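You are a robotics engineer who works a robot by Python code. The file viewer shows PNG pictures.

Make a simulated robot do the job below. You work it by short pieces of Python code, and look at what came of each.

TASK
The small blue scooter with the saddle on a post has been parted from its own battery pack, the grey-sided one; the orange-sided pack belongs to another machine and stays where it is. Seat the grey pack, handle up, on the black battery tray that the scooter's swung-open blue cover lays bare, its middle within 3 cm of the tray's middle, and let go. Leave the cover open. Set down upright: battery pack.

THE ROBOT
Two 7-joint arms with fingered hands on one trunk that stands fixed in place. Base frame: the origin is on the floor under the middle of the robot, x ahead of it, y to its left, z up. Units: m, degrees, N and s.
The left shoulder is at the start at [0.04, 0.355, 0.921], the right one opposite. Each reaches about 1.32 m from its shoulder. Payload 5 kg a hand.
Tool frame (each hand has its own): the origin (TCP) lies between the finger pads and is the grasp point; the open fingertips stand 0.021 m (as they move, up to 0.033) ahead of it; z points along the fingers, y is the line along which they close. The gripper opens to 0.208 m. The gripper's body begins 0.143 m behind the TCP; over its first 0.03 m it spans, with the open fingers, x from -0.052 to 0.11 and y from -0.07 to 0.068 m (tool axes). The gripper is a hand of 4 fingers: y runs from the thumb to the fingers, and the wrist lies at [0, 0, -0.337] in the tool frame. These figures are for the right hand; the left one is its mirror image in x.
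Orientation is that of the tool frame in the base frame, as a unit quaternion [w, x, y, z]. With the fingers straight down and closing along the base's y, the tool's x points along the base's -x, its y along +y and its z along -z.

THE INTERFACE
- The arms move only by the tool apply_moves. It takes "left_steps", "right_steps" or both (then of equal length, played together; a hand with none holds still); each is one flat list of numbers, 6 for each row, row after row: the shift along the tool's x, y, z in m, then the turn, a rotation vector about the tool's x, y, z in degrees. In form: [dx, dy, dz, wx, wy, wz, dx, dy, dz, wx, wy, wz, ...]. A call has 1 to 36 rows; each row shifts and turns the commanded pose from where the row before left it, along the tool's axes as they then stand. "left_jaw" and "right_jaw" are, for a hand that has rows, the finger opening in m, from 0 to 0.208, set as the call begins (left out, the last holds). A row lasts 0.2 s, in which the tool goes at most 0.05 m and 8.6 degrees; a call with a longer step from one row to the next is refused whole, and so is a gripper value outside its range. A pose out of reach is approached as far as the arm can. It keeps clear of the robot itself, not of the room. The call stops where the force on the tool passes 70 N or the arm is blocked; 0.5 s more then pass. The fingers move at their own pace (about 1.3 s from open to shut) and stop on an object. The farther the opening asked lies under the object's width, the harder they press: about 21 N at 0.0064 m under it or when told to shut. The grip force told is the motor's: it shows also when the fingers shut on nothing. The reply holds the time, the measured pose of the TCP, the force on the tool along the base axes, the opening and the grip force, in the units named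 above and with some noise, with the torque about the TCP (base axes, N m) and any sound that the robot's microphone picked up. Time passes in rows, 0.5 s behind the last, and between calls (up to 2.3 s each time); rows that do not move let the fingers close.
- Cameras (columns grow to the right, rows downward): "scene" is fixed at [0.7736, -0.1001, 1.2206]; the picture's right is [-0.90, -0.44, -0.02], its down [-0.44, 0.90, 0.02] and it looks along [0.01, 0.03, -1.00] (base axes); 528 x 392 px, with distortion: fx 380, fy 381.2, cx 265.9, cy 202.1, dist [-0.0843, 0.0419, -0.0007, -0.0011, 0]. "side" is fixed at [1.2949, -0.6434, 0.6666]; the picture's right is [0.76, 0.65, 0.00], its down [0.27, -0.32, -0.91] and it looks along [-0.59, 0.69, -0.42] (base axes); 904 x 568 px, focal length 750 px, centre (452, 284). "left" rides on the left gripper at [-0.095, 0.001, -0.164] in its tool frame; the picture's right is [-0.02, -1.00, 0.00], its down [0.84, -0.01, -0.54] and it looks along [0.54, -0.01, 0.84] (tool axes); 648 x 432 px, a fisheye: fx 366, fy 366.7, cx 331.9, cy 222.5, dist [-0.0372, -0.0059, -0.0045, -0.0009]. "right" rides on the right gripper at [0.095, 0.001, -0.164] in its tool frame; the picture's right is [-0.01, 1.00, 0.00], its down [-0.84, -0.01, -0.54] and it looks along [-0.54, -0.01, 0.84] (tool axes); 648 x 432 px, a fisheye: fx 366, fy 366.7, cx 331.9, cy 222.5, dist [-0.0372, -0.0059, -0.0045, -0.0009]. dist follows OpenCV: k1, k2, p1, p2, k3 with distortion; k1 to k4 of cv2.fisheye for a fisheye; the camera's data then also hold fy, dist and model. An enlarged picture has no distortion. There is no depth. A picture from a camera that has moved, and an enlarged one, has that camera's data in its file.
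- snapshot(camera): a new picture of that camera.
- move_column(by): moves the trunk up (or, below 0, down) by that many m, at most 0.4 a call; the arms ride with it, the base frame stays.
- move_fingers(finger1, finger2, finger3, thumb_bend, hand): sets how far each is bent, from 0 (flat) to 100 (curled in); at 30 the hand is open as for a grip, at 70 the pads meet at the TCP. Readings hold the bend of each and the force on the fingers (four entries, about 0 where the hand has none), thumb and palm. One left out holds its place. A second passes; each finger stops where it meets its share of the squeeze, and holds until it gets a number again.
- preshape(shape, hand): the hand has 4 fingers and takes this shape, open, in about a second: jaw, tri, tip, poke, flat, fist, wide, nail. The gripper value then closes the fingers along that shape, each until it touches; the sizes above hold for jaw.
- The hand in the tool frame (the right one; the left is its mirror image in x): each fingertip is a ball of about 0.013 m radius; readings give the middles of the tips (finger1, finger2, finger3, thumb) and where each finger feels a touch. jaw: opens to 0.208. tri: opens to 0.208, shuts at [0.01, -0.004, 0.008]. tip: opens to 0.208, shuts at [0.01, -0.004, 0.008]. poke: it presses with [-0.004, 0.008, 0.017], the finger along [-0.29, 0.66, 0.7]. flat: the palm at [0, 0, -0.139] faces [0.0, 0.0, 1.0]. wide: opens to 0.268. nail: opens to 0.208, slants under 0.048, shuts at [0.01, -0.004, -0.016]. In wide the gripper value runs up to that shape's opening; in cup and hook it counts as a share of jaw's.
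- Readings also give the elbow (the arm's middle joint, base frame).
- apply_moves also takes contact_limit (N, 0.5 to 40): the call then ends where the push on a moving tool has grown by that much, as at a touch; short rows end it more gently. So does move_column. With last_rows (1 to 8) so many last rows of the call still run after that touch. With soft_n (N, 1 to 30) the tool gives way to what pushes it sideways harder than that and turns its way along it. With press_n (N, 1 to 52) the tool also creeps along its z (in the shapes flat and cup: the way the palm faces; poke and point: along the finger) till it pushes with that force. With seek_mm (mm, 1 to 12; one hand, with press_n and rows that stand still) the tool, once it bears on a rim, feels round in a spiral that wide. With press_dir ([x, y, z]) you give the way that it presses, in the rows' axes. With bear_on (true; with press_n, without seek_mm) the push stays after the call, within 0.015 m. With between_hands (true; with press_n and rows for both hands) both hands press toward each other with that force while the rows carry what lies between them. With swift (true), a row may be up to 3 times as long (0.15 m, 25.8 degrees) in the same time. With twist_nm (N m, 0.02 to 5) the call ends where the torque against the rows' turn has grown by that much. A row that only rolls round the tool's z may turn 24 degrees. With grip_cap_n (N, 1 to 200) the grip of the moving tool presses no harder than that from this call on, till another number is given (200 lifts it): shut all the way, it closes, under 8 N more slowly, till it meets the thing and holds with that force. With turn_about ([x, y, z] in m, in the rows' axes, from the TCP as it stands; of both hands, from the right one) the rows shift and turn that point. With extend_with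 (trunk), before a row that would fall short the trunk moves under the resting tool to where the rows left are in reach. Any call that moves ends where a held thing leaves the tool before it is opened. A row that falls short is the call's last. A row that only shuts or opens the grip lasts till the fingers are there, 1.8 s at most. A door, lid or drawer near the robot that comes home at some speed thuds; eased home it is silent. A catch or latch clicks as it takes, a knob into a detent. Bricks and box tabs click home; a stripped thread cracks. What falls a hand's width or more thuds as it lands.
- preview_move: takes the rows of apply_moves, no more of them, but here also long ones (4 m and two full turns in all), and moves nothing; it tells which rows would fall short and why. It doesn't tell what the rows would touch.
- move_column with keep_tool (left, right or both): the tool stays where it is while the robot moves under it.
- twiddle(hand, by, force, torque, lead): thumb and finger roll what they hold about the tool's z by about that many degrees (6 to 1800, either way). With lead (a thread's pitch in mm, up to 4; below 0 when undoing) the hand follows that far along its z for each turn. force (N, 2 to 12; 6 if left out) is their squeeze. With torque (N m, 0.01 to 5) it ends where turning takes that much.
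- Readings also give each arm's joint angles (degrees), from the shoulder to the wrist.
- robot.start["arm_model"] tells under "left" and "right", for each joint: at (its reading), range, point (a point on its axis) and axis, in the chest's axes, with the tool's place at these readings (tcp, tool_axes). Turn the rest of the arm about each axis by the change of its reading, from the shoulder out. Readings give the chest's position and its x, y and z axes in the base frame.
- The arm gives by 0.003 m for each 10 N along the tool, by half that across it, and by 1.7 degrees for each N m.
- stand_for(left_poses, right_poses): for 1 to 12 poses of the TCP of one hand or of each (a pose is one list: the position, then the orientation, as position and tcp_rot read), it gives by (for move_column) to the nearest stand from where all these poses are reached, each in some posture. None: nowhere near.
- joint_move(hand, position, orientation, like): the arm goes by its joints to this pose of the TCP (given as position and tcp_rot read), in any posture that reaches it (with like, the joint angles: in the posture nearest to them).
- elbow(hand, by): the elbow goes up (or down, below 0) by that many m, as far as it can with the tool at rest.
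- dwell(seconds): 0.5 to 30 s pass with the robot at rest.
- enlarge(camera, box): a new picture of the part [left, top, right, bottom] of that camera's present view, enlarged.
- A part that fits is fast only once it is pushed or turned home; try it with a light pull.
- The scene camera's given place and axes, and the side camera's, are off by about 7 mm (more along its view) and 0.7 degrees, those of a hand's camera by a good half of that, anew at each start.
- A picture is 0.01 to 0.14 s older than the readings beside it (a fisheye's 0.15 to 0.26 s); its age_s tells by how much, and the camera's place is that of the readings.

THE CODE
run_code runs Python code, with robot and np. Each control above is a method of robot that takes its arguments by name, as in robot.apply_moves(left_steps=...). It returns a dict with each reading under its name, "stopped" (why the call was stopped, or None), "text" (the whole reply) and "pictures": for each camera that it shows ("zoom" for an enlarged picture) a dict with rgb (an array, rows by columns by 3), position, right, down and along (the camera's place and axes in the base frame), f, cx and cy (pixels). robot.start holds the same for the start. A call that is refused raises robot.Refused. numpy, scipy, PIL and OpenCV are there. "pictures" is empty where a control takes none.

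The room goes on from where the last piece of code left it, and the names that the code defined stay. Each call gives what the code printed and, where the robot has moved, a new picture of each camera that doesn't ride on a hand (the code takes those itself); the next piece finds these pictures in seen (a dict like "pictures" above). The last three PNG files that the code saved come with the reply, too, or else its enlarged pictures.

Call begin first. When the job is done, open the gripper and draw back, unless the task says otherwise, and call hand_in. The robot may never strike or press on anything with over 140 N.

Request:
begin()

```text
The code runs in /workdir/runs/start0.
time: 0.0
left_position: [0.6444, 0.2007, 0.477]
left_tcp_rot: [0.001, 0.037, 0.999, 0.001]
left_force: [0.0, -0.8, 0.6]
left_ft_torque: [0.0, -0.01, -0.01]
left_gripper_width: 0.2079
left_gripper_force: 0.1
left_shape: jaw
left_bend: [30.0, 30.0, 30.0, 30.0]
left_finger forces: [0.0, 0.0, 0.0, 0.0, 0.1, 0.0]
left_fingertips: [[-0.0294, 0.1168, 0.0087], [0.0288, 0.117, 0.0087], [0.0286, -0.117, 0.0082], [-0.0292, -0.1163, 0.0075]]
left_joint angles: [53.3, 27.3, -50.0, 108.6, 58.4, -115.2, 146.8]
left_elbow: [0.4079, 0.5647, 0.6315]
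right_position: [0.4875, -0.2996, 0.4115]
right_tcp_rot: [0.001, 0.037, 0.999, 0.0]
right_force: [0.9, 0.0, -0.2]
right_ft_torque: [-0.01, 0.0, 0.01]
right_gripper_width: 0.2079
right_gripper_force: 0.1
right_shape: jaw
right_bend: [30.0, 30.0, 30.0, 30.0]
right_finger forces: [0.0, 0.1, 0.1, 0.0, 0.0, 0.0]
right_fingertips: [[0.0291, 0.1151, 0.0088], [-0.0287, 0.1161, 0.0095], [-0.0286, -0.1161, 0.0088], [0.0292, -0.1176, 0.0085]]
right_joint angles: [40.9, 46.8, -52.3, 130.1, 59.5, -106.1, -19.0]
right_elbow: [0.2749, -0.7078, 0.638]
trunk travel left (down, up): [-0.3, 0.321]
chest position: [0.0207, -0.0014, 0.9227]
chest axes: [[0.9968, 0.0, -0.0797], [0.0, 1.0, 0.0], [0.0797, 0.0, 0.9968]]
at 0 s; pictures: scene, side
```

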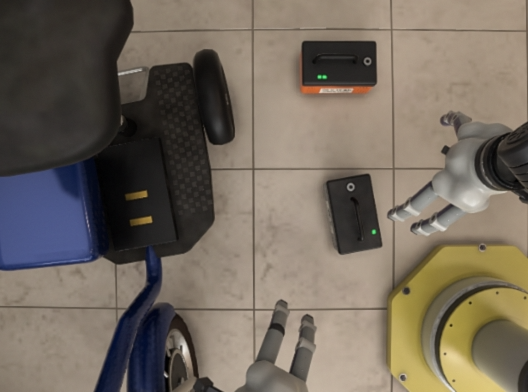

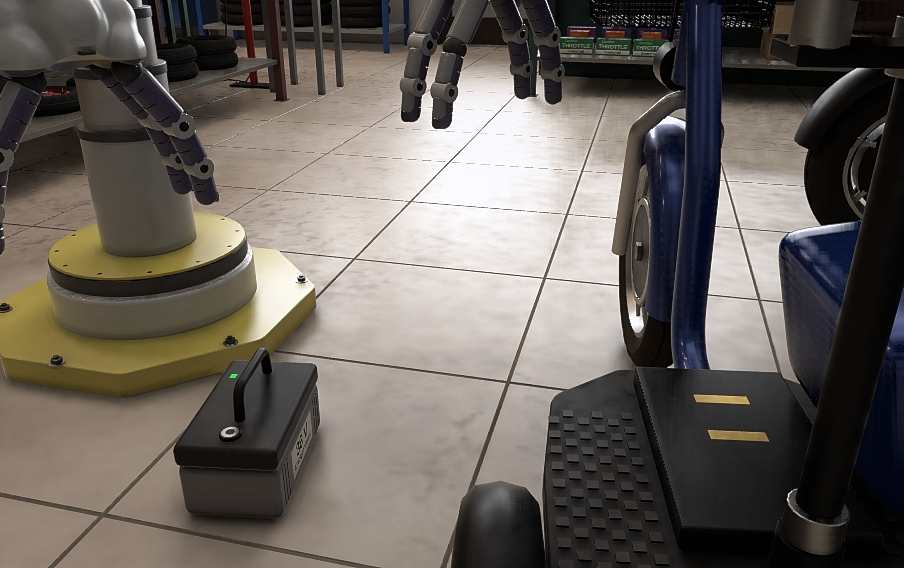

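```python
import numpy as np, cv2
from PIL import Image
print(robot.start.keys())
print(robot.start['arm_model'])
for c,p in robot.start['pictures'].items():
    print(c,{k:v for k,v in p.items() if k!='rgb'})
def save(p,name): Image.fromarray(np.asarray(p['rgb']).astype(np.uint8)).save(name)
z1=robot.enlarge(camera='scene',box=[290,150,420,270])['pictures']['zoom']; save(z1,'z1.png')
z2=robot.enlarge(camera='scene',box=[60,100,240,280])['pictures']['zoom']; save(z2,'z2.png')
z3=robot.enlarge(camera='side',box=[140,330,360,540])['pictures']['zoom']; save(z3,'z3.png')
for z in (z1,z2,z3): print(z['rgb'].shape,{k:v for k,v in z.items() if k!='rgb'})
```

```text
dict_keys(['stopped', 'text', 'time', 'left_position', 'left_tcp_rot', 'left_force', 'left_ft_torque', 'left_gripper_width', 'left_gripper_force', 'left_shape', 'left_bend', 'left_finger forces', 'left_fingertips', 'left_joint angles', 'left_elbow', 'right_position', 'right_tcp_rot', 'right_force', 'right_ft_torque', 'right_gripper_width', 'right_gripper_force', 'right_shape', 'right_bend', 'right_finger forces', 'right_fingertips', 'right_joint angles', 'right_elbow', 'trunk travel left (down, up)', 'chest position', 'chest axes', 'pictures', 'arm_model'])
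{'left': {'at': [53.34, 27.34, -49.99, 108.57, 58.38, -115.17, 146.79], 'range': [[-66.0, 170.0], [-23.0, 147.0], [-147.0, 147.0], [2.0, 144.0], [-164.0, 164.0], [-115.0, 115.0], [-172.0, 172.0]], 'point': [[0.02, 0.2686, 0.0], [0.02, 0.3553, 0.0], [0.1289, 0.4255, -0.0811], [0.4079, 0.5641, -0.2589], [0.5018, 0.4531, -0.205], [0.6311, 0.2, -0.0582], [0.6355, 0.2001, -0.1131]], 'axis': [[0.0, -1.0, 0.0], [0.5971, 0.0, 0.8022], [-0.7126, -0.4593, 0.5304], [-0.2205, -0.5711, -0.7907], [-0.4045, 0.7912, -0.4587], [-0.8714, -0.4857, -0.0694], [-0.0793, -0.0001, 0.9969]], 'slides': [False, False, False, False, False, False, False], 'tcp': [0.6579, 0.2001, -0.3943], 'tool_axes': [[-0.9942, 0.0724, -0.0791], [0.0721, 0.9974, 0.0059], [0.0793, 0.0001, -0.9969]]}, 'right': {'at': [40.89, 46.8, -52.27, 130.12, 59.47, -106.12, -18.96], 'range': [[-66.0, 170.0], [-23.0, 147.0], [-147.0, 147.0], [2.0, 144.0], [-164.0, 164.0], [-115.0, 115.0], [-172.0, 172.0]], 'point': [[0.02, -0.2686, 0.0], [0.02, -0.3553, 0.0], [0.0885, -0.4668, -0.0791], [0.2796, -0.7067, -0.265], [0.3657, -0.5814, -0.2344], [0.4788, -0.2987, -0.1364], [0.4832, -0.2987, -0.1912]], 'axis': [[0.0, -1.0, 0.0], [-0.756, 0.0, -0.6546], [0.4481, -0.7289, -0.5175], [0.3059, -0.4189, 0.8549], [0.3536, 0.8837, 0.3065], [0.9168, -0.3925, 0.0738], [0.0801, -0.0004, -0.9968]], 'slides': [False, False, False, False, False, False, False], 'tcp': [0.5058, -0.2988, -0.4725], 'tool_axes': [[-0.9942, 0.0724, -0.0799], [0.0722, 0.9974, 0.0054], [0.0801, -0.0004, -0.9968]]}}
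scene {'position': array([ 0.7736, -0.1001,  1.2206]), 'right': array([-0.8996, -0.4363, -0.0175]), 'down': array([-0.4366,  0.8993,  0.0228]), 'along': array([ 0.0058,  0.0281, -0.9996]), 'f': 380.0, 'cx': 265.9, 'cy': 202.1, 'fy': 381.2, 'dist': array([-0.0843,  0.0419, -0.0007, -0.0011,  0.    ]), 'model': 'radial', 'age_s': 0.052}
right {'position': array([ 0.3924, -0.2897,  0.5739]), 'right': array([ 0.0872,  0.9962, -0.0015]), 'down': array([ 0.8389, -0.0726,  0.5394]), 'along': array([ 0.5372, -0.0482, -0.842 ]), 'f': 366.0, 'cx': 331.9, 'cy': 222.5, 'fy': 366.7, 'dist': array([-0.0372, -0.0059, -0.0045, -0.0009]), 'model': 'fisheye', 'age_s': 0.237}
left {'position': array([0.7395, 0.1935, 0.6414]), 'right': array([-5.750e-02, -9.983e-01, -8.000e-04]), 'down': array([-0.8408,  0.0481,  0.5393]), 'along': array([-0.5382,  0.0317, -0.8421]), 'f': 366.0, 'cx': 331.9, 'cy': 222.5, 'fy': 366.7, 'dist': array([-0.0372, -0.0059, -0.0045, -0.0009]), 'model': 'fisheye', 'age_s': 0.193}
side {'position': array([ 1.2949, -0.6434,  0.6666]), 'right': array([0.7641, 0.6451, 0.    ]), 'down': array([ 0.2695, -0.3192, -0.9086]), 'along': array([-0.5861,  0.6943, -0.4177]), 'f': 749.6, 'cx': 452.0, 'cy': 284.0, 'age_s': 0.018}
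(393, 528, 3) {'position': array([ 0.7736, -0.1001,  1.2206]), 'right': array([-0.8996, -0.4363, -0.0175]), 'down': array([-0.4366,  0.8993,  0.0228]), 'along': array([ 0.0058,  0.0281, -0.9996]), 'f': 1227.4, 'cx': -28.3, 'cy': 170.2, 'age_s': 0.052}
(393, 528, 3) {'position': array([ 0.7736, -0.1001,  1.2206]), 'right': array([-0.8996, -0.4363, -0.0175]), 'down': array([-0.4366,  0.8993,  0.0228]), 'along': array([ 0.0058,  0.0281, -0.9996]), 'f': 811.9, 'cx': 517.0, 'cy': 222.6, 'age_s': 0.052}
(568, 904, 3) {'position': array([ 1.2949, -0.6434,  0.6666]), 'right': array([0.7641, 0.6451, 0.    ]), 'down': array([ 0.2695, -0.3192, -0.9086]), 'along': array([-0.5861,  0.6943, -0.4177]), 'f': 2027.4, 'cx': 998.4, 'cy': -124.4, 'age_s': 0.018}
at 0 s; pictures: z1.png, z2.png, z3.png
```

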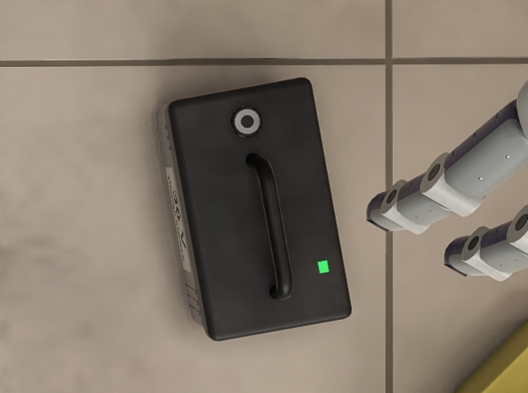

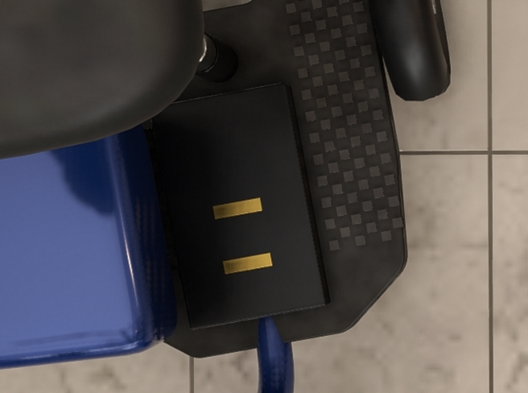

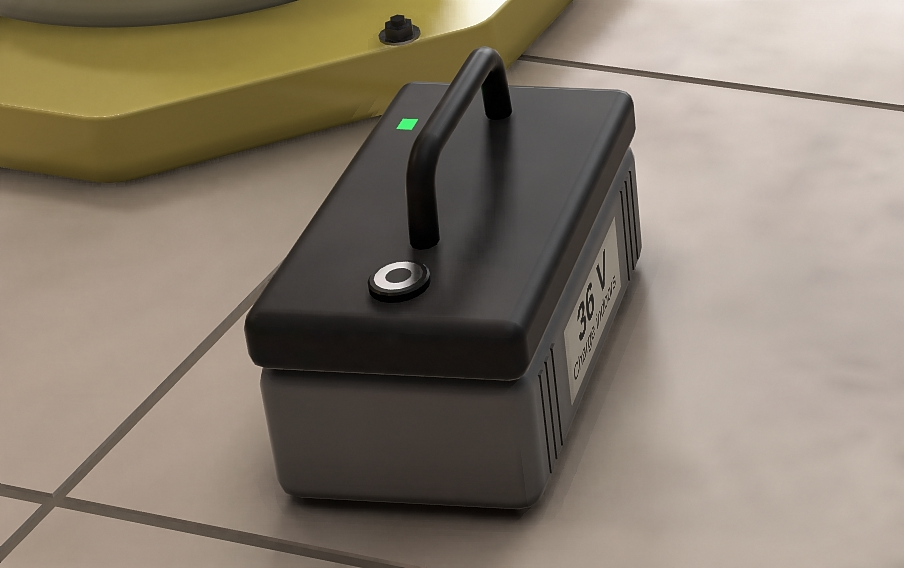

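```python
sl=robot.snapshot(camera='left')['pictures']['left']; save(sl,'l.png')
sr=robot.snapshot(camera='right')['pictures']['right']; save(sr,'r.png')
z4=robot.enlarge(camera='side',box=[560,320,904,568])['pictures']['zoom']; save(z4,'z4.png')
print({k:v for k,v in z4.items() if k!='rgb'})
```

```text
{'position': array([ 1.2949, -0.6434,  0.6666]), 'right': array([0.7641, 0.6451, 0.    ]), 'down': array([ 0.2695, -0.3192, -0.9086]), 'along': array([-0.5861,  0.6943, -0.4177]), 'f': 1716.7, 'cx': -131.2, 'cy': -82.5, 'age_s': 0.018}
at 0 s; pictures: l.png, r.png, z4.png
```

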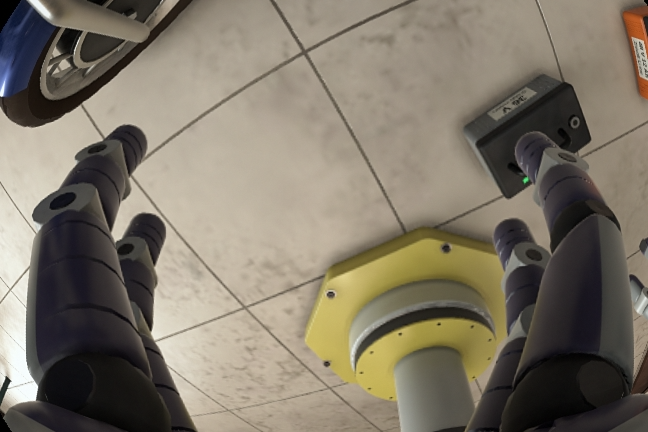

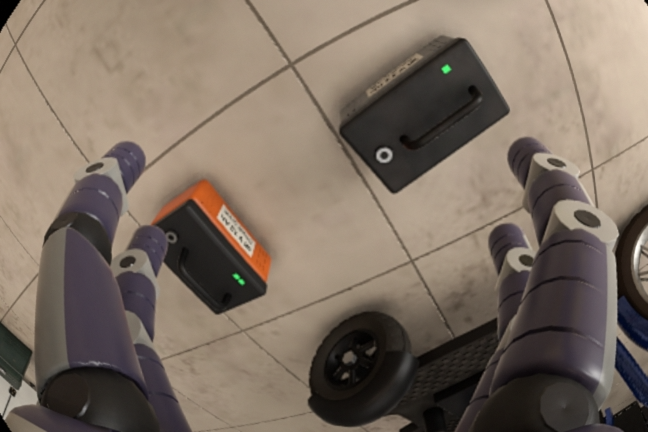

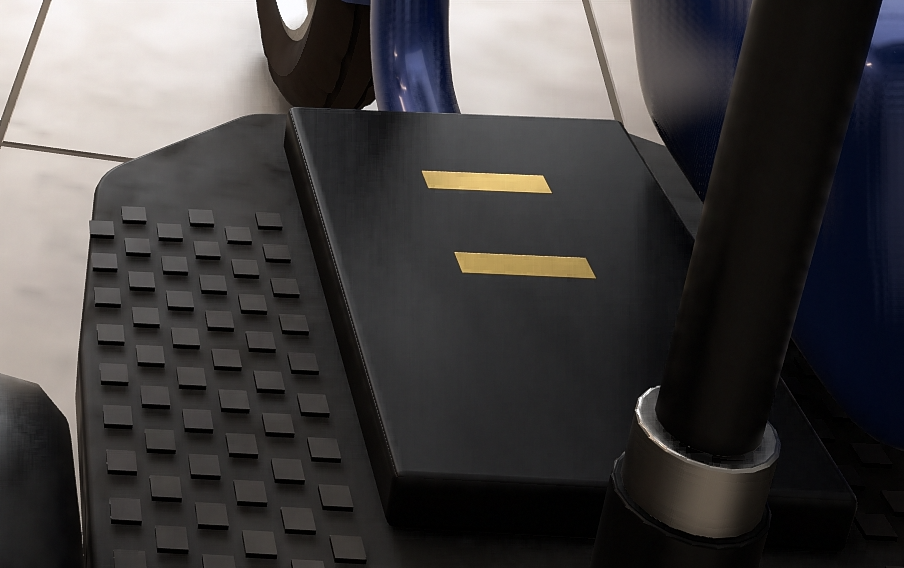

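```python
def ray(p,u,v):
    f=p['f']; fy=p.get('fy',f)
    K=np.array([[f,0,p['cx']],[0,fy,p['cy']],[0,0,1.]])
    pt=np.array([[[u,v]]],float)
    m=p.get('model')
    if m=='fisheye': x,y=cv2.fisheye.undistortPoints(pt,K,np.array(p['dist'],float))[0,0]
    elif m=='radial': x,y=cv2.undistortPoints(pt,K,np.array(p['dist'],float))[0,0]
    else: x,y=(u-p['cx'])/f,(v-p['cy'])/fy
    d=x*np.array(p['right'])+y*np.array(p['down'])+np.array(p['along'])
    return np.array(p['position'],float),d/np.linalg.norm(d)
def tri(*obs):
    A=np.zeros((3,3));b=np.zeros(3);rs=[ray(*o) for o in obs]
    for o,d in rs:
        M=np.eye(3)-np.outer(d,d);A+=M;b+=M@o
    X=np.linalg.solve(A,b)
    return X,[round(float(np.linalg.norm(np.cross(X-o,d))),4) for o,d in rs]
def onz(p,u,v,z):
    o,d=ray(p,u,v); return o+d*(z-o[2])/d[2]
def proj(p,X):
    X=np.atleast_2d(X)-np.array(p['position']); C=np.stack([X@p['right'],X@p['down'],X@p['along']],1)
    f=p['f']; fy=p.get('fy',f); K=np.array([[f,0,p['cx']],[0,fy,p['cy']],[0,0,1.]]); m=p.get('model')
    if m=='fisheye': return cv2.fisheye.projectPoints(C[:,None,:],np.zeros(3),np.zeros(3),K,np.array(p['dist'],float))[0][:,0]
    if m=='radial': return cv2.projectPoints(C,np.zeros(3),np.zeros(3),K,np.array(p['dist'],float))[0][:,0]
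    return np.stack([C[:,0]/C[:,2]*f+p['cx'],C[:,1]/C[:,2]*fy+p['cy']],1)
np.set_printoptions(precision=4,suppress=True)
print('lock',tri((z1,247,121),(z3,399,277),(sr,384,155),(sl,575,122)))
print('led',tri((z1,323,267),(z3,407,124),(sr,446,69),(sl,526,181)))
print('c1',tri((z1,169,101),(z3,527,325),(sr,394,193)))
print('c2',tri((z1,309,77),(z3,247,316),(sr,341,130)))
print('c3',tri((z1,352,316),(z3,406,83),(sr,464,38)))
print('c4',tri((z1,211,340),(z3,631,92),(sr,510,110)))
print('h1',tri((z1,253,160),(z3,424,243),(sr,405,141)))
print('h2',tri((z1,277,292),(z3,498,114),(sr,473,91)))
print('ht1',tri((z1,264,165),(z3,422,150),(sr,413,146)))
print('ht2',tri((z1,285,288),(z3,487,55),(sr,479,100)))
for n,a,b in [('t1',(327,304),(291,108)),('t2',(191,328),(621,121)),('t3',(289,84),(397,474)),('t4',(153,104),(852,490)),('g1',(237,208),(525,265)),('g2',(248,263),(487,182))]:
    print(n,tri((z2,*a),(z4,*b)))
print('floor',onz(z3,290,497,0),onz(z3,530,510,0))
sc=robot.start['pictures']['scene']; sd=robot.start['pictures']['side']
print('tile',tri((sc,254,169),(sr,412,262)), tri((sc,393,169),(sd,104,515),(sr,290,63)), tri((sc,254,309),(sd,508,382),(sl,305,53)))
```

```text
lock (array([ 0.5827, -0.2284,  0.1075]), [0.0131, 0.0024, 0.0077, 0.0042])
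led (array([ 0.4627, -0.1404,  0.1017]), [0.014, 0.0033, 0.0079, 0.0043])
c1 (array([ 0.6492, -0.2113,  0.0991]), [0.0082, 0.0019, 0.0096])
c2 (array([ 0.5449, -0.2856,  0.0985]), [0.0078, 0.0012, 0.007])
c3 (array([ 0.4164, -0.1093,  0.0928]), [0.0119, 0.0022, 0.011])
c4 (array([ 0.5205, -0.034 ,  0.093 ]), [0.0116, 0.0038, 0.0103])
h1 (array([ 0.5614, -0.1983,  0.1018]), [0.0121, 0.004, 0.0099])
h2 (array([ 0.4899, -0.0998,  0.0995]), [0.0128, 0.0044, 0.0109])
ht1 (array([ 0.5565, -0.1935,  0.146 ]), [0.0091, 0.0004, 0.0094])
ht2 (array([ 0.4942, -0.1059,  0.139 ]), [0.0116, 0.0035, 0.0101])
t1 (array([0.9512, 0.1287, 0.1792]), [0.0039, 0.0039])
t2 (array([1.095 , 0.2337, 0.1792]), [0.0054, 0.0054])
t3 (array([ 1.1175, -0.1045,  0.1822]), [0.0026, 0.0026])
t4 (array([ 1.2593, -0.0061,  0.1897]), [0.0041, 0.0041])
g1 (array([1.1063, 0.0665, 0.183 ]), [0.0058, 0.0058])
g2 (array([1.0641, 0.1246, 0.1817]), [0.0052, 0.0052])
floor [ 0.5572 -0.2881  0.    ] [ 0.6508 -0.2205  0.    ]
tile (array([ 0.8652, -0.1559, -0.0015]), [0.012, 0.012]) (array([ 0.4587, -0.3535, -0.0129]), [0.0113, 0.0011, 0.0104]) (array([ 0.6677,  0.254 , -0.0147]), [0.0142, 0.0054, 0.0115])
at 0 s; pictures: none, as the robot has not moved
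```

```python
from scipy.spatial.transform import Rotation as Rot, Slerp
S=dict(robot.start)
def q2R(q): return Rot.from_quat([q[1],q[2],q[3],q[0]]).as_matrix()
def R2q(R):
    q=Rot.from_matrix(R).as_quat(); return [float(q[3]),float(q[0]),float(q[1]),float(q[2])]
def upd(r):
    S.update({k:v for k,v in r.items() if k!='pictures'}); return r
def pose(h): return np.array(S[h+'_position'],float),q2R(S[h+'_tcp_rot'])
def rows(p0,R0,wps,step=0.03,ang=6):
    out=[]
    for p1,R1 in wps:
        p1=np.array(p1,float)
        rv=Rot.from_matrix(R0.T@R1).as_rotvec()
        n=int(max(1,np.ceil(np.linalg.norm(p1-p0)/step),np.ceil(np.degrees(np.linalg.norm(rv))/ang)))
        R=R0.copy()
        for i in range(n):
            out+=list(R.T@((p1-p0)/n))+list(np.degrees(rv/n))
            R=R@Rot.from_rotvec(rv/n).as_matrix()
        p0,R0=p1,R1
    return [float(x) for x in out]
def show(h):
    p,R=pose(h)
    print(h,'t',S['time'],'p',p,'z',R[:,2],'y',R[:,1],'F',S[h+'_force'],'T',S[h+'_ft_torque'],'w',S[h+'_gripper_width'],'gf',S[h+'_gripper_force'],'\n  q',S[h+'_joint angles'],'elb',S[h+'_elbow'],'stopped',S['stopped'])
def go(h,wps,step=0.03,ang=6,**kw):
    p,R=pose(h); st=rows(p,R,wps,step,ang)
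    r=upd(robot.apply_moves(**{h+'_steps':st},**kw)); show(h); return r
def prev(h,wps,step=0.05,ang=8):
    p,R=pose(h); st=rows(p,R,wps,step,ang)
    r=robot.preview_move(**{h+'_steps':st}); print(r['text']); return r
def Rz(a): return Rot.from_euler('z',a,degrees=True).as_matrix()
def Ry(a): return Rot.from_euler('y',a,degrees=True).as_matrix()
def Rx(a): return Rot.from_euler('x',a,degrees=True).as_matrix()
Rdown=np.diag([-1.,1,-1])
def snap(c,name=None):
    p=robot.snapshot(camera=c)['pictures'][c]
    if name: save(p,name)
    return p
for h in ('left','right'):
  for yaw in (36,-54,126,-144):
    for tilt in (0,20,40):
        R=Rz(0 if h=='left' else 20)@Ry(-tilt)@Rz(-(0 if h=='left' else 20))@Rz(yaw)@Rdown
        r=robot.stand_for(**{h+'_poses':[[1.106,0.063,0.33]+R2q(R)]})
        print(h,yaw,tilt,r['text'][:200])
```

```text
left 36 0 by: None
left 36 20 by: -0.3
left 36 40 by: -0.3
left -54 0 by: None
left -54 20 by: -0.3
left -54 40 by: -0.3
left 126 0 by: None
left 126 20 by: -0.3
left 126 40 by: -0.3
left -144 0 by: None
left -144 20 by: -0.3
left -144 40 by: -0.3
right 36 0 by: None
right 36 20 by: None
right 36 40 by: -0.3
right -54 0 by: None
right -54 20 by: None
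right -54 40 by: -0.3
right 126 0 by: None
right 126 20 by: None
right 126 40 by: -0.3
right -144 0 by: None
right -144 20 by: None
right -144 40 by: -0.3
at 0 s; pictures: scene, side
```

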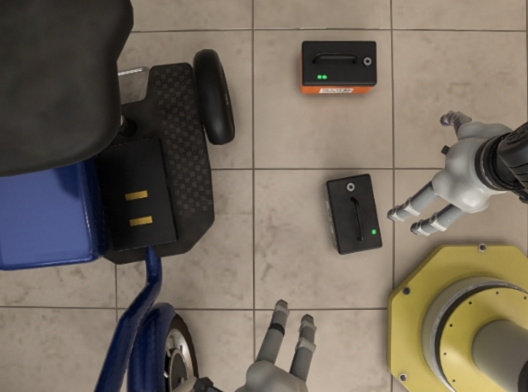

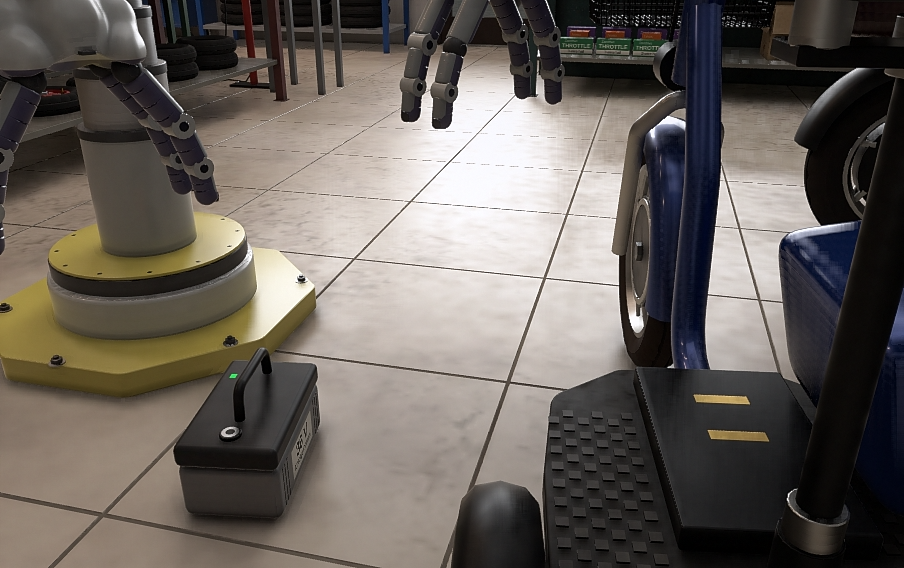

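```python
p,R=pose('right')
Rt=Rz(25)@Ry(-40)@Rdown
prev('right',[([0.58,-0.22,0.50],Rt)])
```

```text
every row is in reach
right fingertips at the last pose, as now bent (base frame): [[0.515, -0.121, 0.474], [0.556, -0.102, 0.511], [0.654, -0.312, 0.511], [0.613, -0.332, 0.474]]
at 0 s; pictures: scene, side
```

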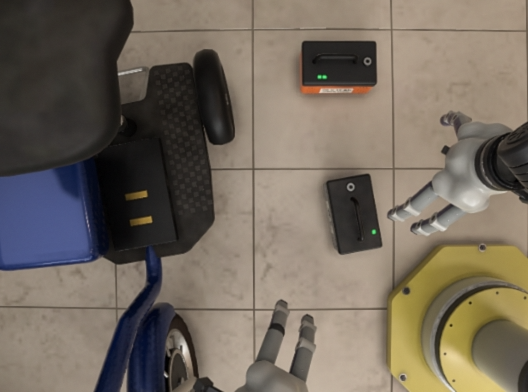

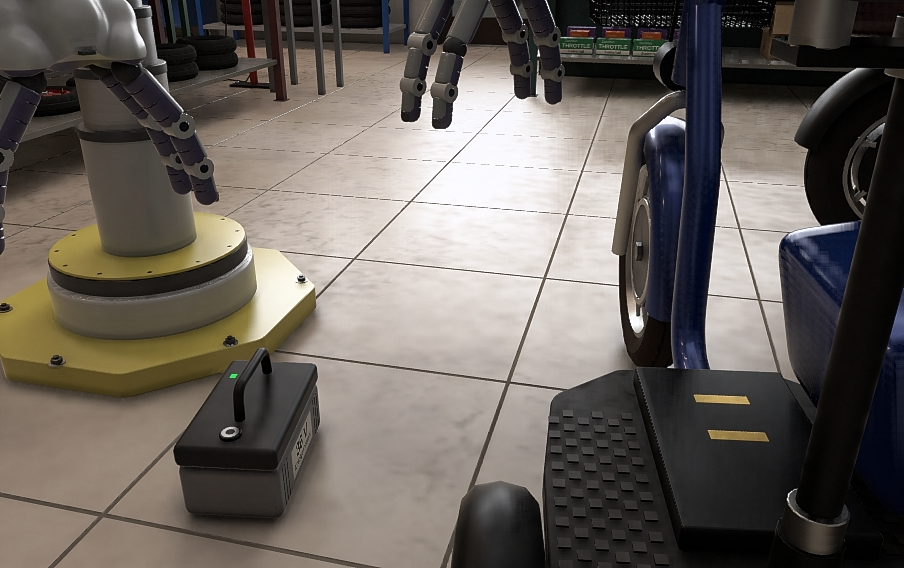

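```python
go('right',[([0.58,-0.22,0.50],Rt)])
robot.dwell(seconds=0.5)
r2=snap('right','r2.png')
```

```text
right t 2.3 p [ 0.5781 -0.2198  0.4997] z [ 0.5851  0.2622 -0.7674] y [-0.4187  0.9081 -0.0089] F [0.5, 0.8, -0.1] T [0.0, 0.03, -0.03] w 0.2079 gf 0.1 
  q [40.2, 54.4, -57.9, 143.4, 29.0, -78.1, -38.8] elb [0.2432, -0.7549, 0.6693] stopped None
at 3 s; pictures: scene, side, r2.png
```

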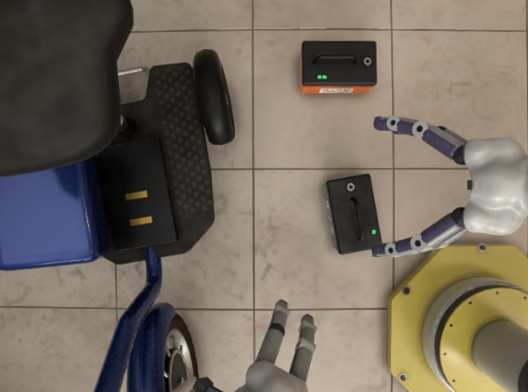

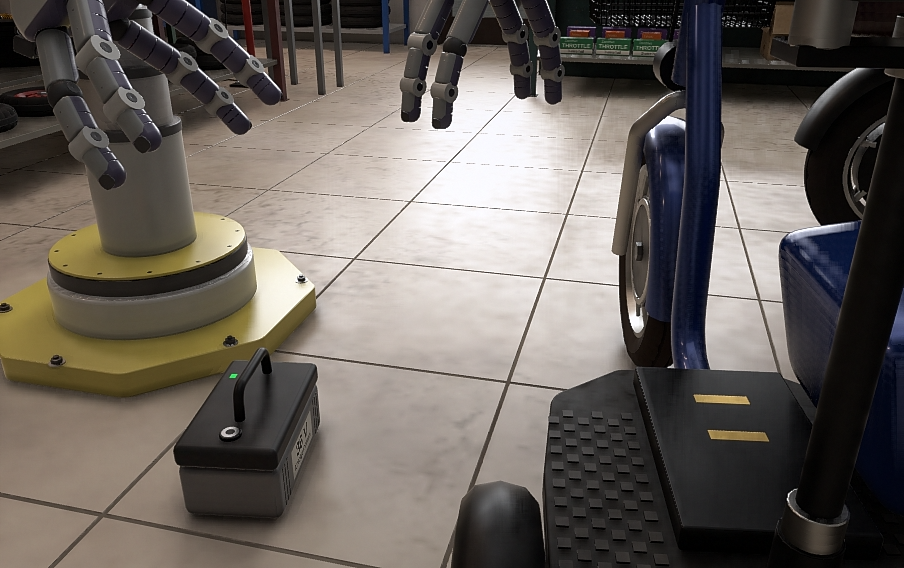

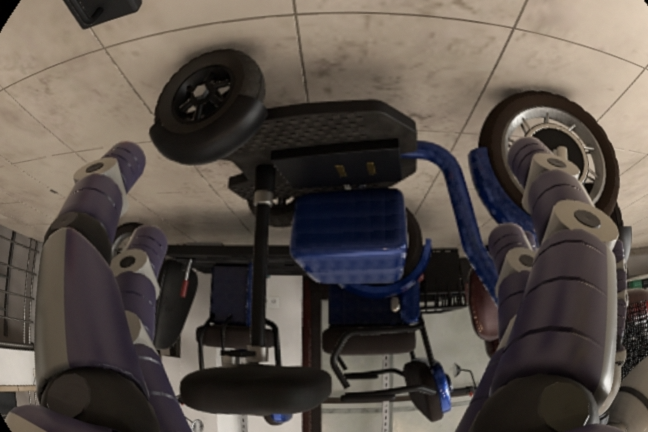

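```python
z5=robot.enlarge(camera='right',box=[160,80,500,432])['pictures']['zoom']; 
im=Image.fromarray(z5['rgb']); print(im.size,{k:v for k,v in z5.items() if k!='rgb'})
im.resize((im.width*2,im.height*2),Image.LANCZOS).save('z5.png')
z6=robot.enlarge(camera='right',box=[255,125,435,215])['pictures']['zoom']; 
im=Image.fromarray((255*(z6['rgb']/255.)**0.6).astype(np.uint8)); print(im.size,{k:v for k,v in z6.items() if k!='rgb'})
im.resize((im.width*2,im.height*2),Image.LANCZOS).save('z6.png')
```

```text
(648, 648) {'position': array([ 0.4178, -0.2925,  0.5633]), 'right': array([-0.4105,  0.9119,  0.0066]), 'down': array([0.2753, 0.1169, 0.9542]), 'along': array([ 0.8693,  0.3935, -0.2989]), 'f': 546.5, 'cx': 328.2, 'cy': 248.2, 'age_s': 0.221}
(648, 648) {'position': array([ 0.4178, -0.2925,  0.5633]), 'right': array([-0.4105,  0.9119,  0.0066]), 'down': array([0.2753, 0.1169, 0.9542]), 'along': array([ 0.8693,  0.3935, -0.2989]), 'f': 1251.5, 'cx': 274.4, 'cy': 513.1, 'age_s': 0.221}
at 3 s; pictures: z5.png, z6.png
```

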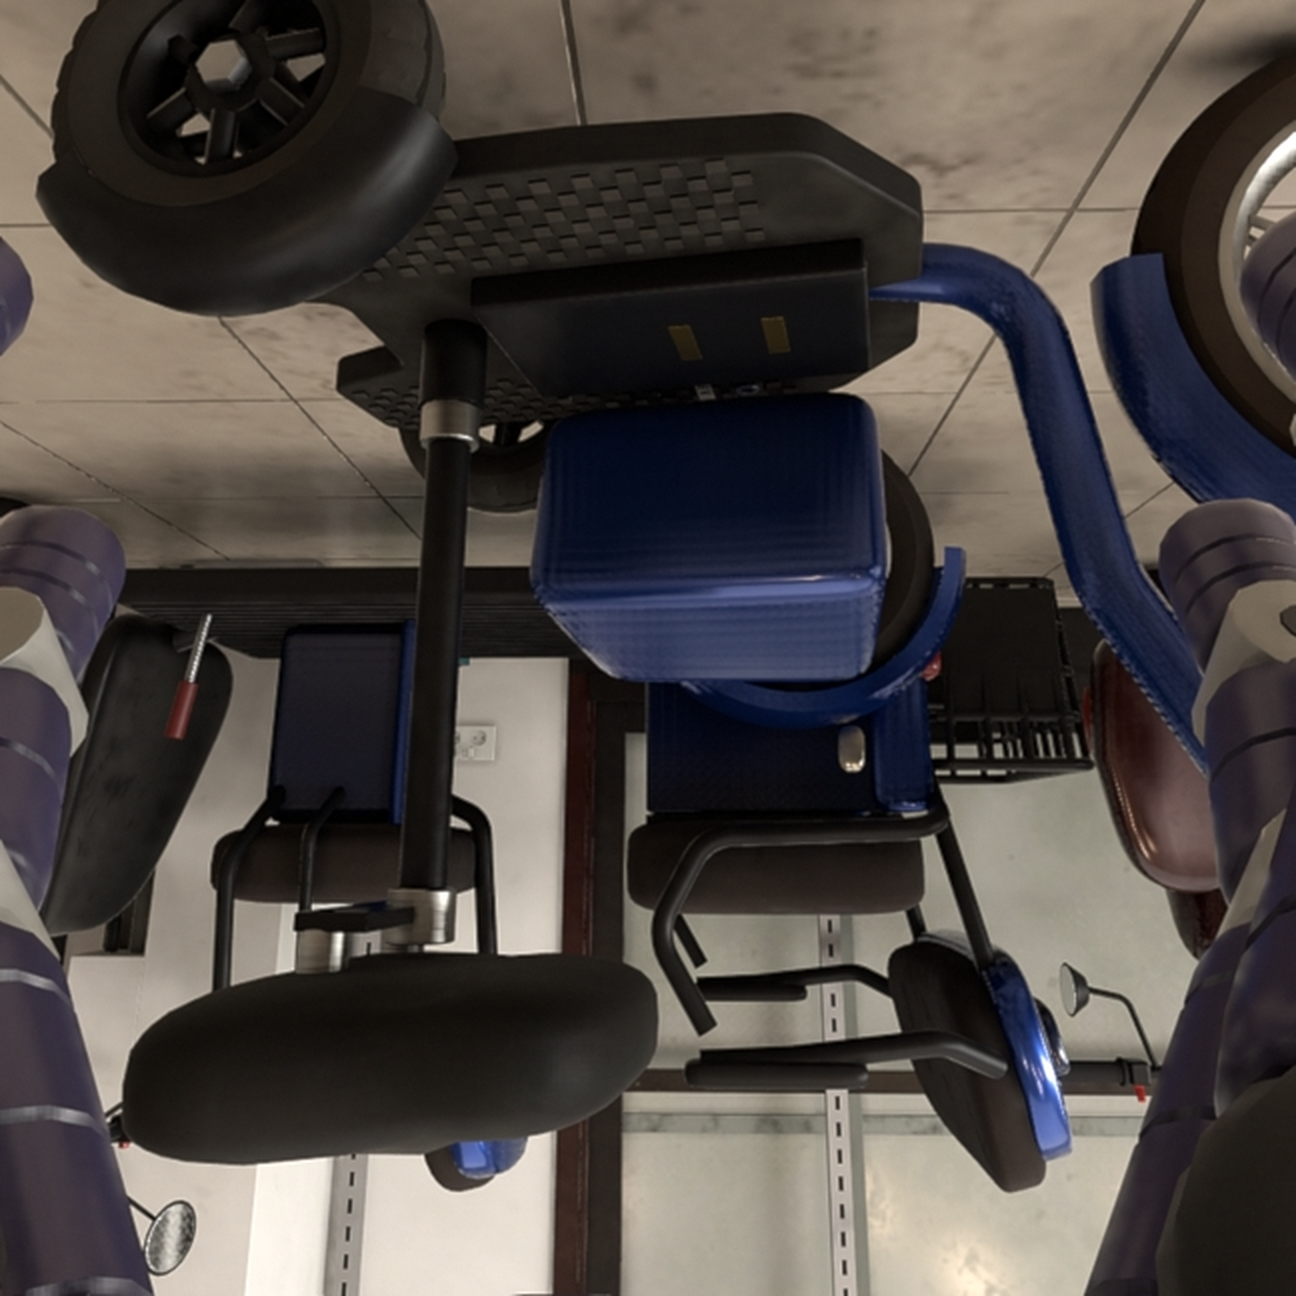

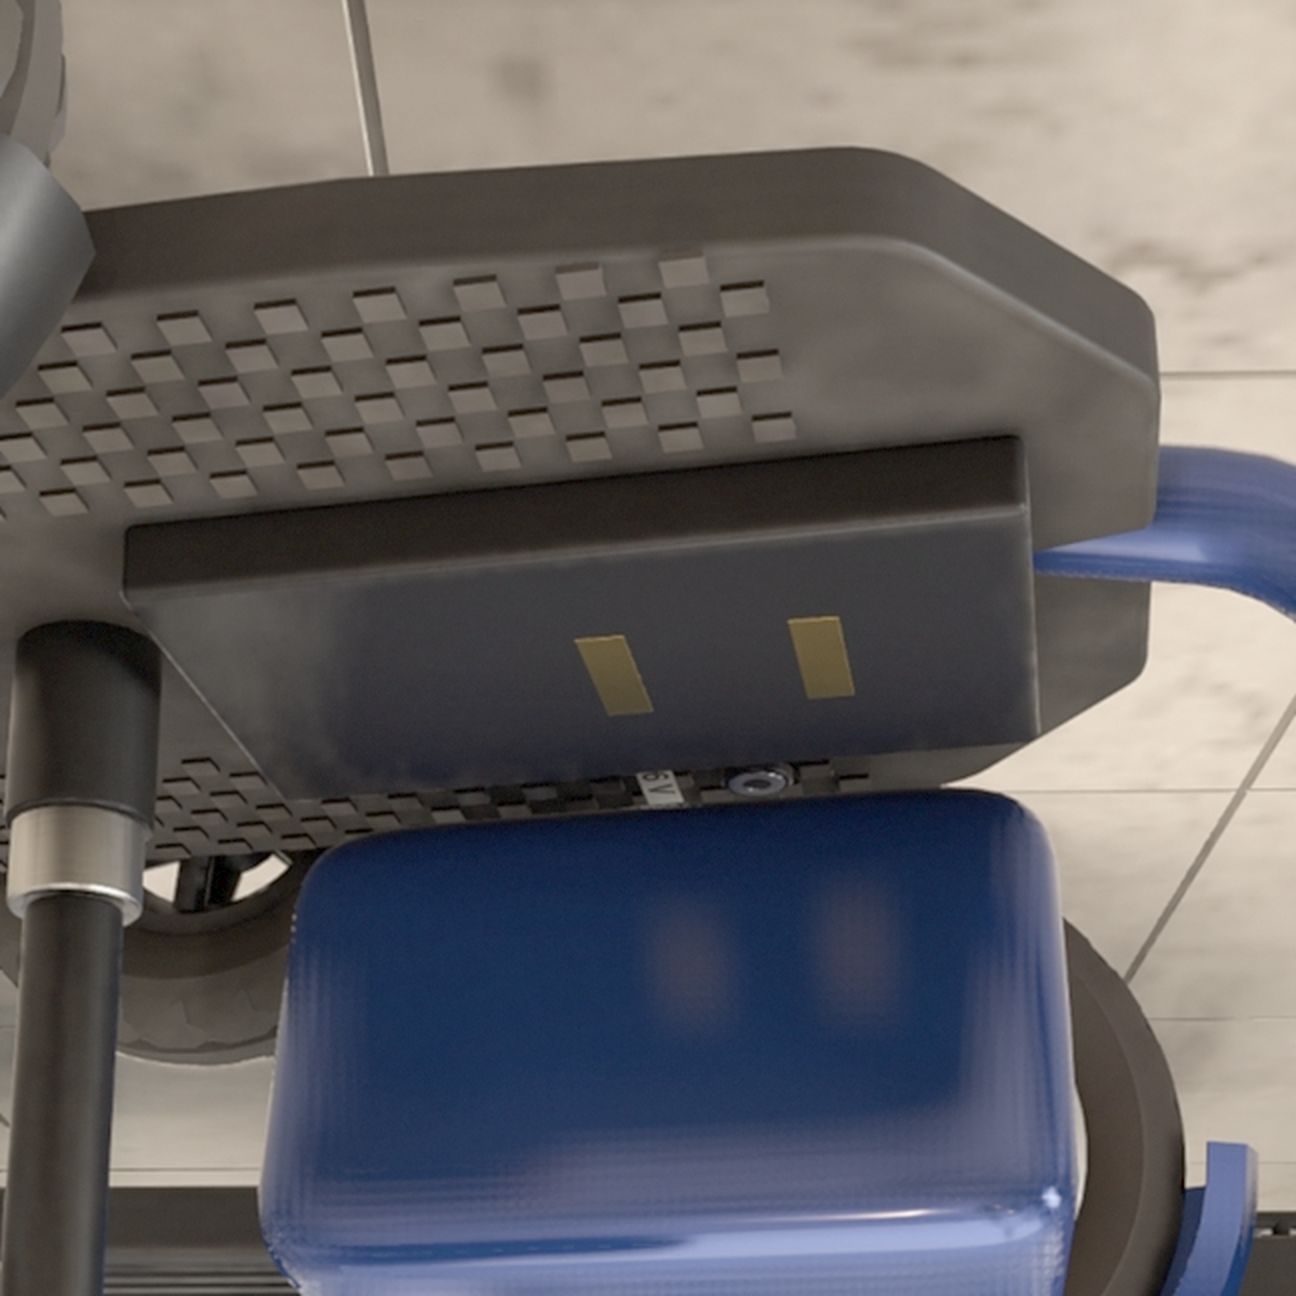

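```python
def h2(u,v): return ((u+0.5)/2-0.5,(v+0.5)/2-0.5)
T={}
for n,a,b,c in [('t1',(327,304),(291,108),(1024,508)),('t2',(191,328),(621,121),(1038,738)),('t3',(289,84),(397,474),(126,597)),('t4',(153,104),(852,490),(288,798)),('g1',(237,208),(525,265),(614,675)),('g2',(248,263),(487,182),(821,657))]:
    T[n]=tri((z2,*a),(z4,*b),(z6,*h2(*c)))
    print(n,T[n],tri((z4,*b),(z6,*h2(*c))),tri((z2,*a),(z6,*h2(*c))))
C=np.mean([T[k][0] for k in ('t1','t2','t3','t4')],0); print(C)
v=T['t1'][0]-T['t3'][0]+T['t2'][0]-T['t4'][0]; print(np.degrees(np.arctan2(v[1],v[0])))
Rs=Rz(np.degrees(np.arctan2(v[1],v[0]))-90)
def loc(X): 
    l=Rs.T@(X-C); l[2]=X[2]; return l
print('cover top front corner',[ (loc(x),e) for x,e in [tri((z6,*h2(1052,1200)),(sd,787,238),(sc,92,257))]])
def onplane(p,u,v,n,X0):
    o,d=ray(p,u,v); return o+d*((X0-o)@n)/(d@n)
for nm,uv in [('nose',(657,1020)),('under',(560,955)),('postbottom',(455,325)),('posttop',(425,900)),('tube1',(1020,330)),('tube2',(1090,600)),('tube3',(1200,760))]:
    print(nm,loc(onplane(z5,*h2(*uv),Rs[:,0],C)))
for z in (0.66,0.72):
  print(z,[loc(onz(sc,*uv,z)).round(3).tolist() for uv in [(131,10),(120,60),(121,115),(100,152),(50,168),(0,176)]])
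print('wheel top',loc(onz(sc,210,90,0.25)))
print('pack',loc(np.array([0.53,-0.158,0.1])))
print('shoulders',loc(np.array([0.04,0.355,0.6])),loc(np.array([0.04,-0.355,0.6])))
```

```text
t1 (array([0.9567, 0.1171, 0.1918]), [0.0118, 0.0069, 0.0102]) (array([0.9588, 0.1054, 0.1955]), [0.0032, 0.0032]) (array([0.957 , 0.1184, 0.1966]), [0.0103, 0.0103])
t2 (array([1.0982, 0.2208, 0.1908]), [0.0118, 0.008, 0.0101]) (array([1.097 , 0.2066, 0.1948]), [0.0032, 0.0032]) (array([1.1011, 0.2234, 0.1934]), [0.0101, 0.0101])
t3 (array([ 1.1193, -0.1125,  0.1928]), [0.0098, 0.004, 0.0084]) (array([ 1.1208, -0.1205,  0.1965]), [0.0013, 0.0013]) (array([ 1.1177, -0.1114,  0.197 ]), [0.0088, 0.0088])
t4 (array([ 1.2596, -0.0127,  0.1947]), [0.0078, 0.004, 0.0066]) (array([ 1.2568, -0.0204,  0.1975]), [0.0001, 0.0001]) (array([ 1.2646, -0.0109,  0.1926]), [0.0067, 0.0067])
g1 (array([1.109 , 0.0557, 0.1933]), [0.012, 0.0069, 0.0098]) (array([1.1078, 0.0436, 0.1974]), [0.002, 0.002]) (array([1.1125, 0.0583, 0.1943]), [0.0103, 0.0103])
g2 (array([1.0676, 0.1128, 0.1931]), [0.0121, 0.0071, 0.0102]) (array([1.0674, 0.1   , 0.1972]), [0.0026, 0.0026]) (array([1.07  , 0.1151, 0.1956]), [0.0106, 0.0106])
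[1.1084 0.0532 0.1925]
124.99027980806956
cover top front corner [(array([0.0628, 0.1358, 0.3691]), [0.0091, 0.0093, 0.0115])]
nose [ 0.     -0.033   0.6751]
under [ 0.     -0.0989  0.6368]
postbottom [ 0.     -0.1972  0.1621]
posttop [ 0.     -0.1966  0.6025]
tube1 [0.     0.2406 0.2094]
tube2 [0.     0.2652 0.4117]
tube3 [0.     0.319  0.5175]
0.66 [[-0.196, -0.239, 0.66], [-0.168, -0.167, 0.66], [-0.157, -0.085, 0.66], [-0.116, -0.036, 0.66], [-0.034, -0.025, 0.66], [0.047, -0.027, 0.66]]
0.72 [[-0.214, -0.207, 0.72], [-0.189, -0.142, 0.72], [-0.179, -0.069, 0.72], [-0.142, -0.025, 0.72], [-0.069, -0.016, 0.72], [0.003, -0.017, 0.72]]
wheel top [-0.2459 -0.2201  0.25  ]
pack [-0.595   0.1587  0.1   ]
shoulders [-0.7023  0.8599  0.6   ] [-1.1094  0.2783  0.6   ]
at 3 s; pictures: none, as the robot has not moved
```

```python
def Rg(tilt,yaw=35.5,lean=0,flip=False):
    R=Rz(yaw)@Ry(-tilt)@Rx(lean)@Rz(90 if not flip else -90)@Rdown
    return R
print(Rg(40),Rg(40,flip=True))
for tilt in (25,30,35,40,45,50,55):
    for flip in (False,True):
        R=Rg(tilt,flip=flip)
        a=robot.stand_for(right_poses=[[1.108,0.053,0.335]+R2q(R),[1.108,0.053,0.37]+R2q(R)])['text']
        b=robot.stand_for(right_poses=[[0.527,-0.155,0.145]+R2q(R),[0.527,-0.155,0.4]+R2q(R)])['text']
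        c=robot.stand_for(right_poses=[[0.527,-0.155,0.145]+R2q(R),[1.108,0.053,0.37]+R2q(R)])['text']
        print(tilt,flip,a,b,c)
```

```text
[[ 0.5807 -0.6236  0.5233]
 [-0.8141 -0.4448  0.3733]
 [-0.     -0.6428 -0.766 ]] [[-0.5807  0.6236  0.5233]
 [ 0.8141  0.4448  0.3733]
 [-0.      0.6428 -0.766 ]]
25 False by: -0.3 by: 0.0 by: None
25 True by: -0.3 by: 0.0 by: None
30 False by: -0.3 by: 0.0 by: -0.2
30 True by: -0.3 by: 0.0 by: -0.2
35 False by: -0.3 by: 0.0 by: -0.2
35 True by: -0.3 by: 0.0 by: -0.2
40 False by: -0.3 by: 0.0 by: -0.2
40 True by: -0.3 by: 0.0 by: -0.2
45 False by: -0.3 by: 0.0 by: -0.2
45 True by: -0.3 by: 0.0 by: -0.2
50 False by: -0.3 by: 0.0 by: -0.2
50 True by: -0.3 by: 0.0 by: -0.2
55 False by: -0.3 by: 0.0 by: -0.2
55 True by: -0.3 by: 0.0 by: -0.2
at 3 s; pictures: scene, side
```

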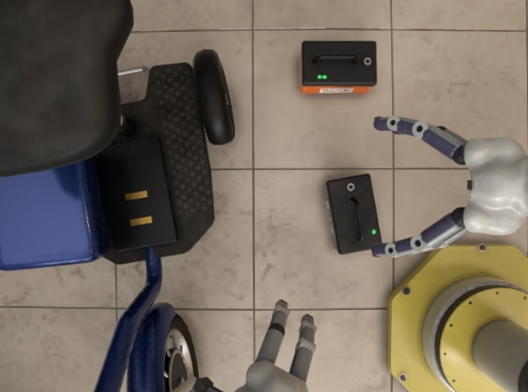

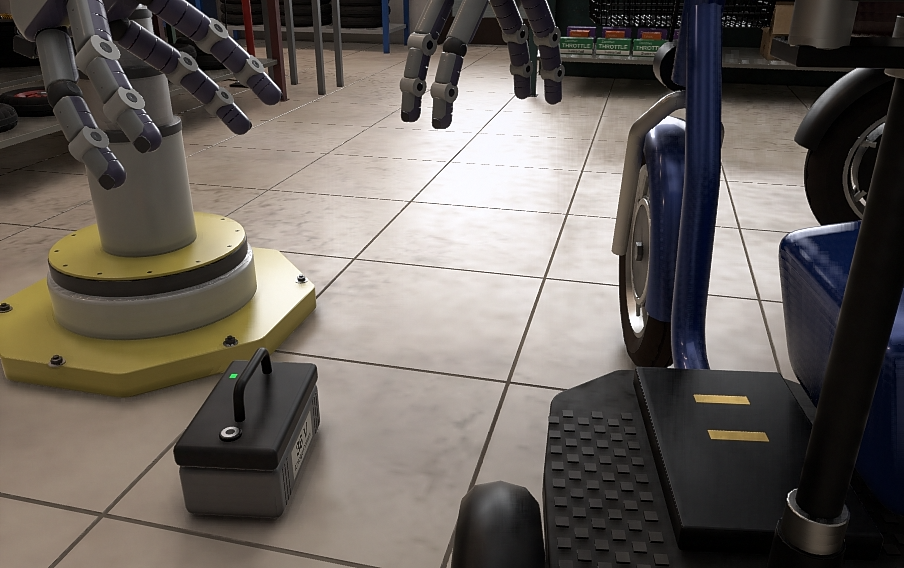

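```python
go('right',[([0.66,-0.24,0.58],Rz(45)@Ry(-68)@Rdown)])
robot.dwell(seconds=0.5)
r3=snap('right')
Image.fromarray(r3['rgb']).resize((1296,864),Image.LANCZOS).rotate(180).save('r3.png')
```

```text
right t 4.5 p [ 0.661  -0.2408  0.5783] z [ 0.6462  0.6661 -0.3725] y [-0.7138  0.7002  0.0138] F [0.6, -1.1, 0.4] T [-0.02, 0.02, 0.03] w 0.2079 gf 0.1 
  q [35.7, 72.1, -55.4, 131.8, 32.5, -18.5, -56.1] elb [0.1536, -0.8308, 0.7712] stopped None
at 5 s; pictures: scene, side, r3.png
```

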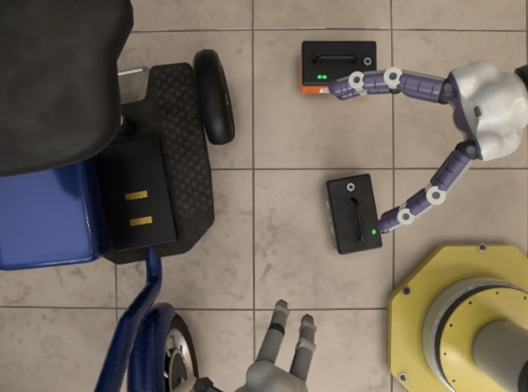

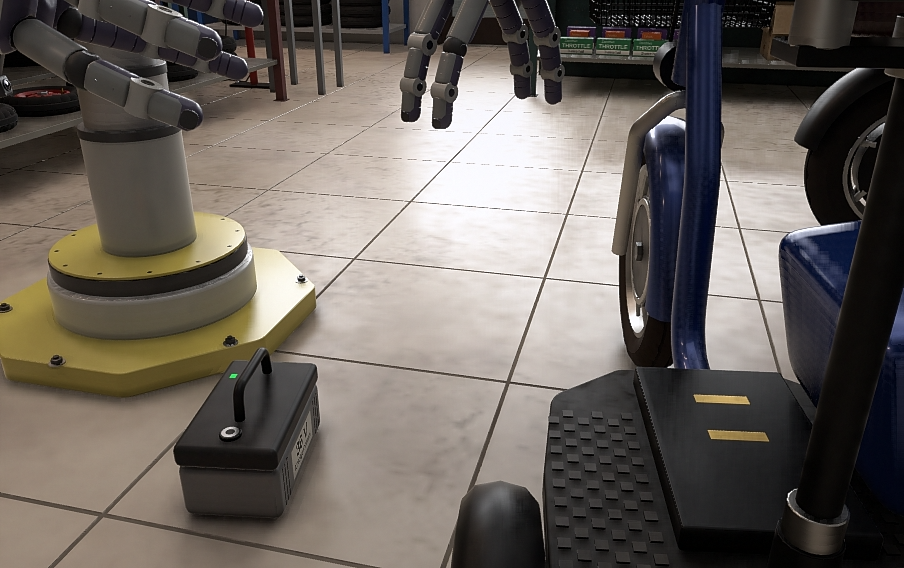

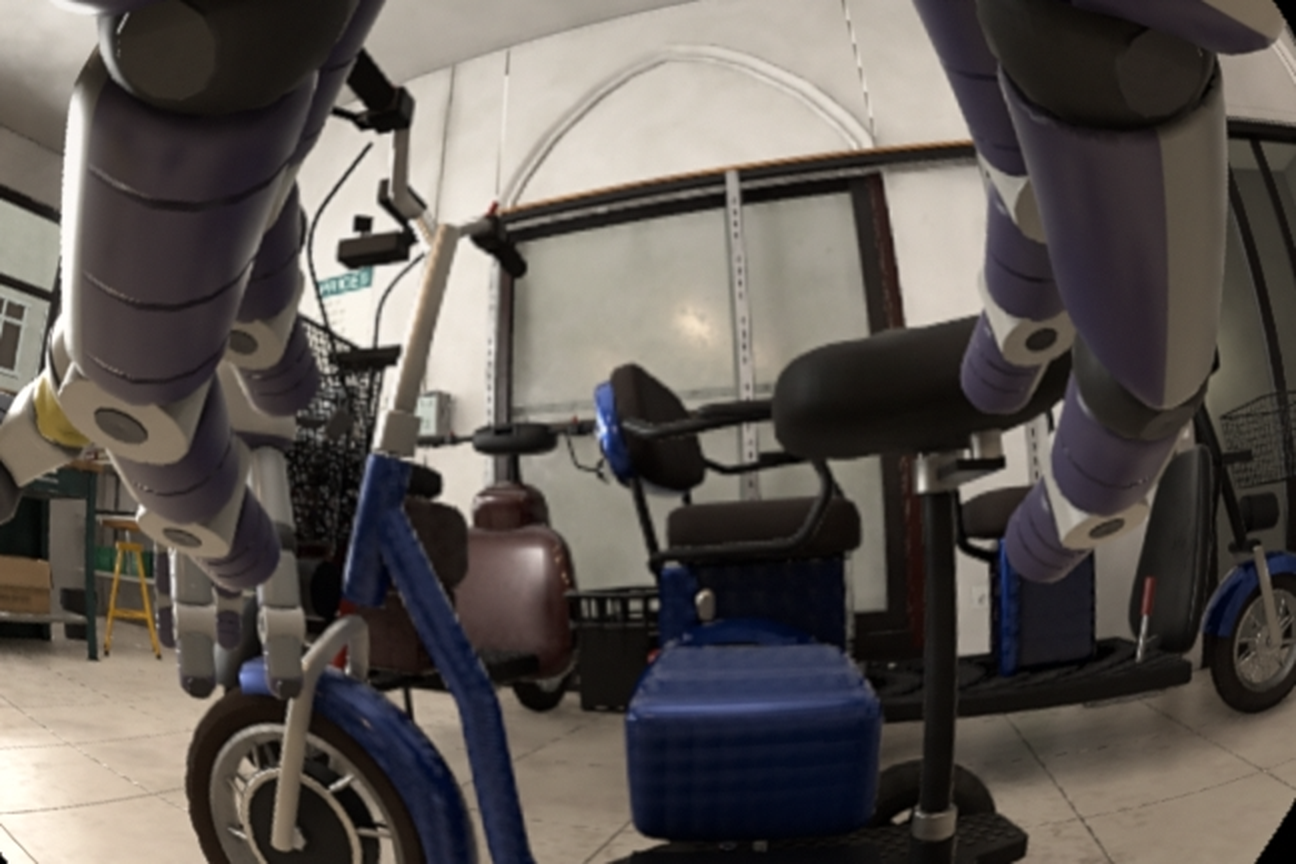

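```python
pl,Rl=pose('left')
W=[([0.48,0.24,0.44],Rl),([0.36,0.40,0.40],Rz(25)@Ry(-15)@Rdown),([0.25,0.72,0.48],Rz(70)@Ry(-40)@Rdown)]
prev('left',W)
go('left',W[:1])
```

```text
left hand would fall short: row 7, 8, 9, 10, 11, 12, 14 (row 7: joint 4, 7 at its end (1 is at the shoulder); short by 0.013 m and 2.0 degrees; the last pose is in reach with the trunk moved by 0.15 m; with extend_with the robot looks for a place from which the rows are in reach)
left fingertips at the last pose, as now bent (base frame): [[0.149, 0.784, 0.493], [0.134, 0.743, 0.456], [0.354, 0.663, 0.455], [0.369, 0.705, 0.493]]
left t 6.5 p [0.4786 0.2393 0.4406] z [ 0.0119 -0.0024 -0.9999] y [ 0.072   0.9974 -0.0016] F [-0.2, 0.6, 0.1] T [0.0, 0.03, -0.02] w 0.2079 gf 0.1 
  q [53.3, 43.5, -64.4, 131.5, 63.9, -104.4, 163.6] elb [0.3463, 0.6818, 0.6723] stopped None
at 7 s; pictures: scene, side
```

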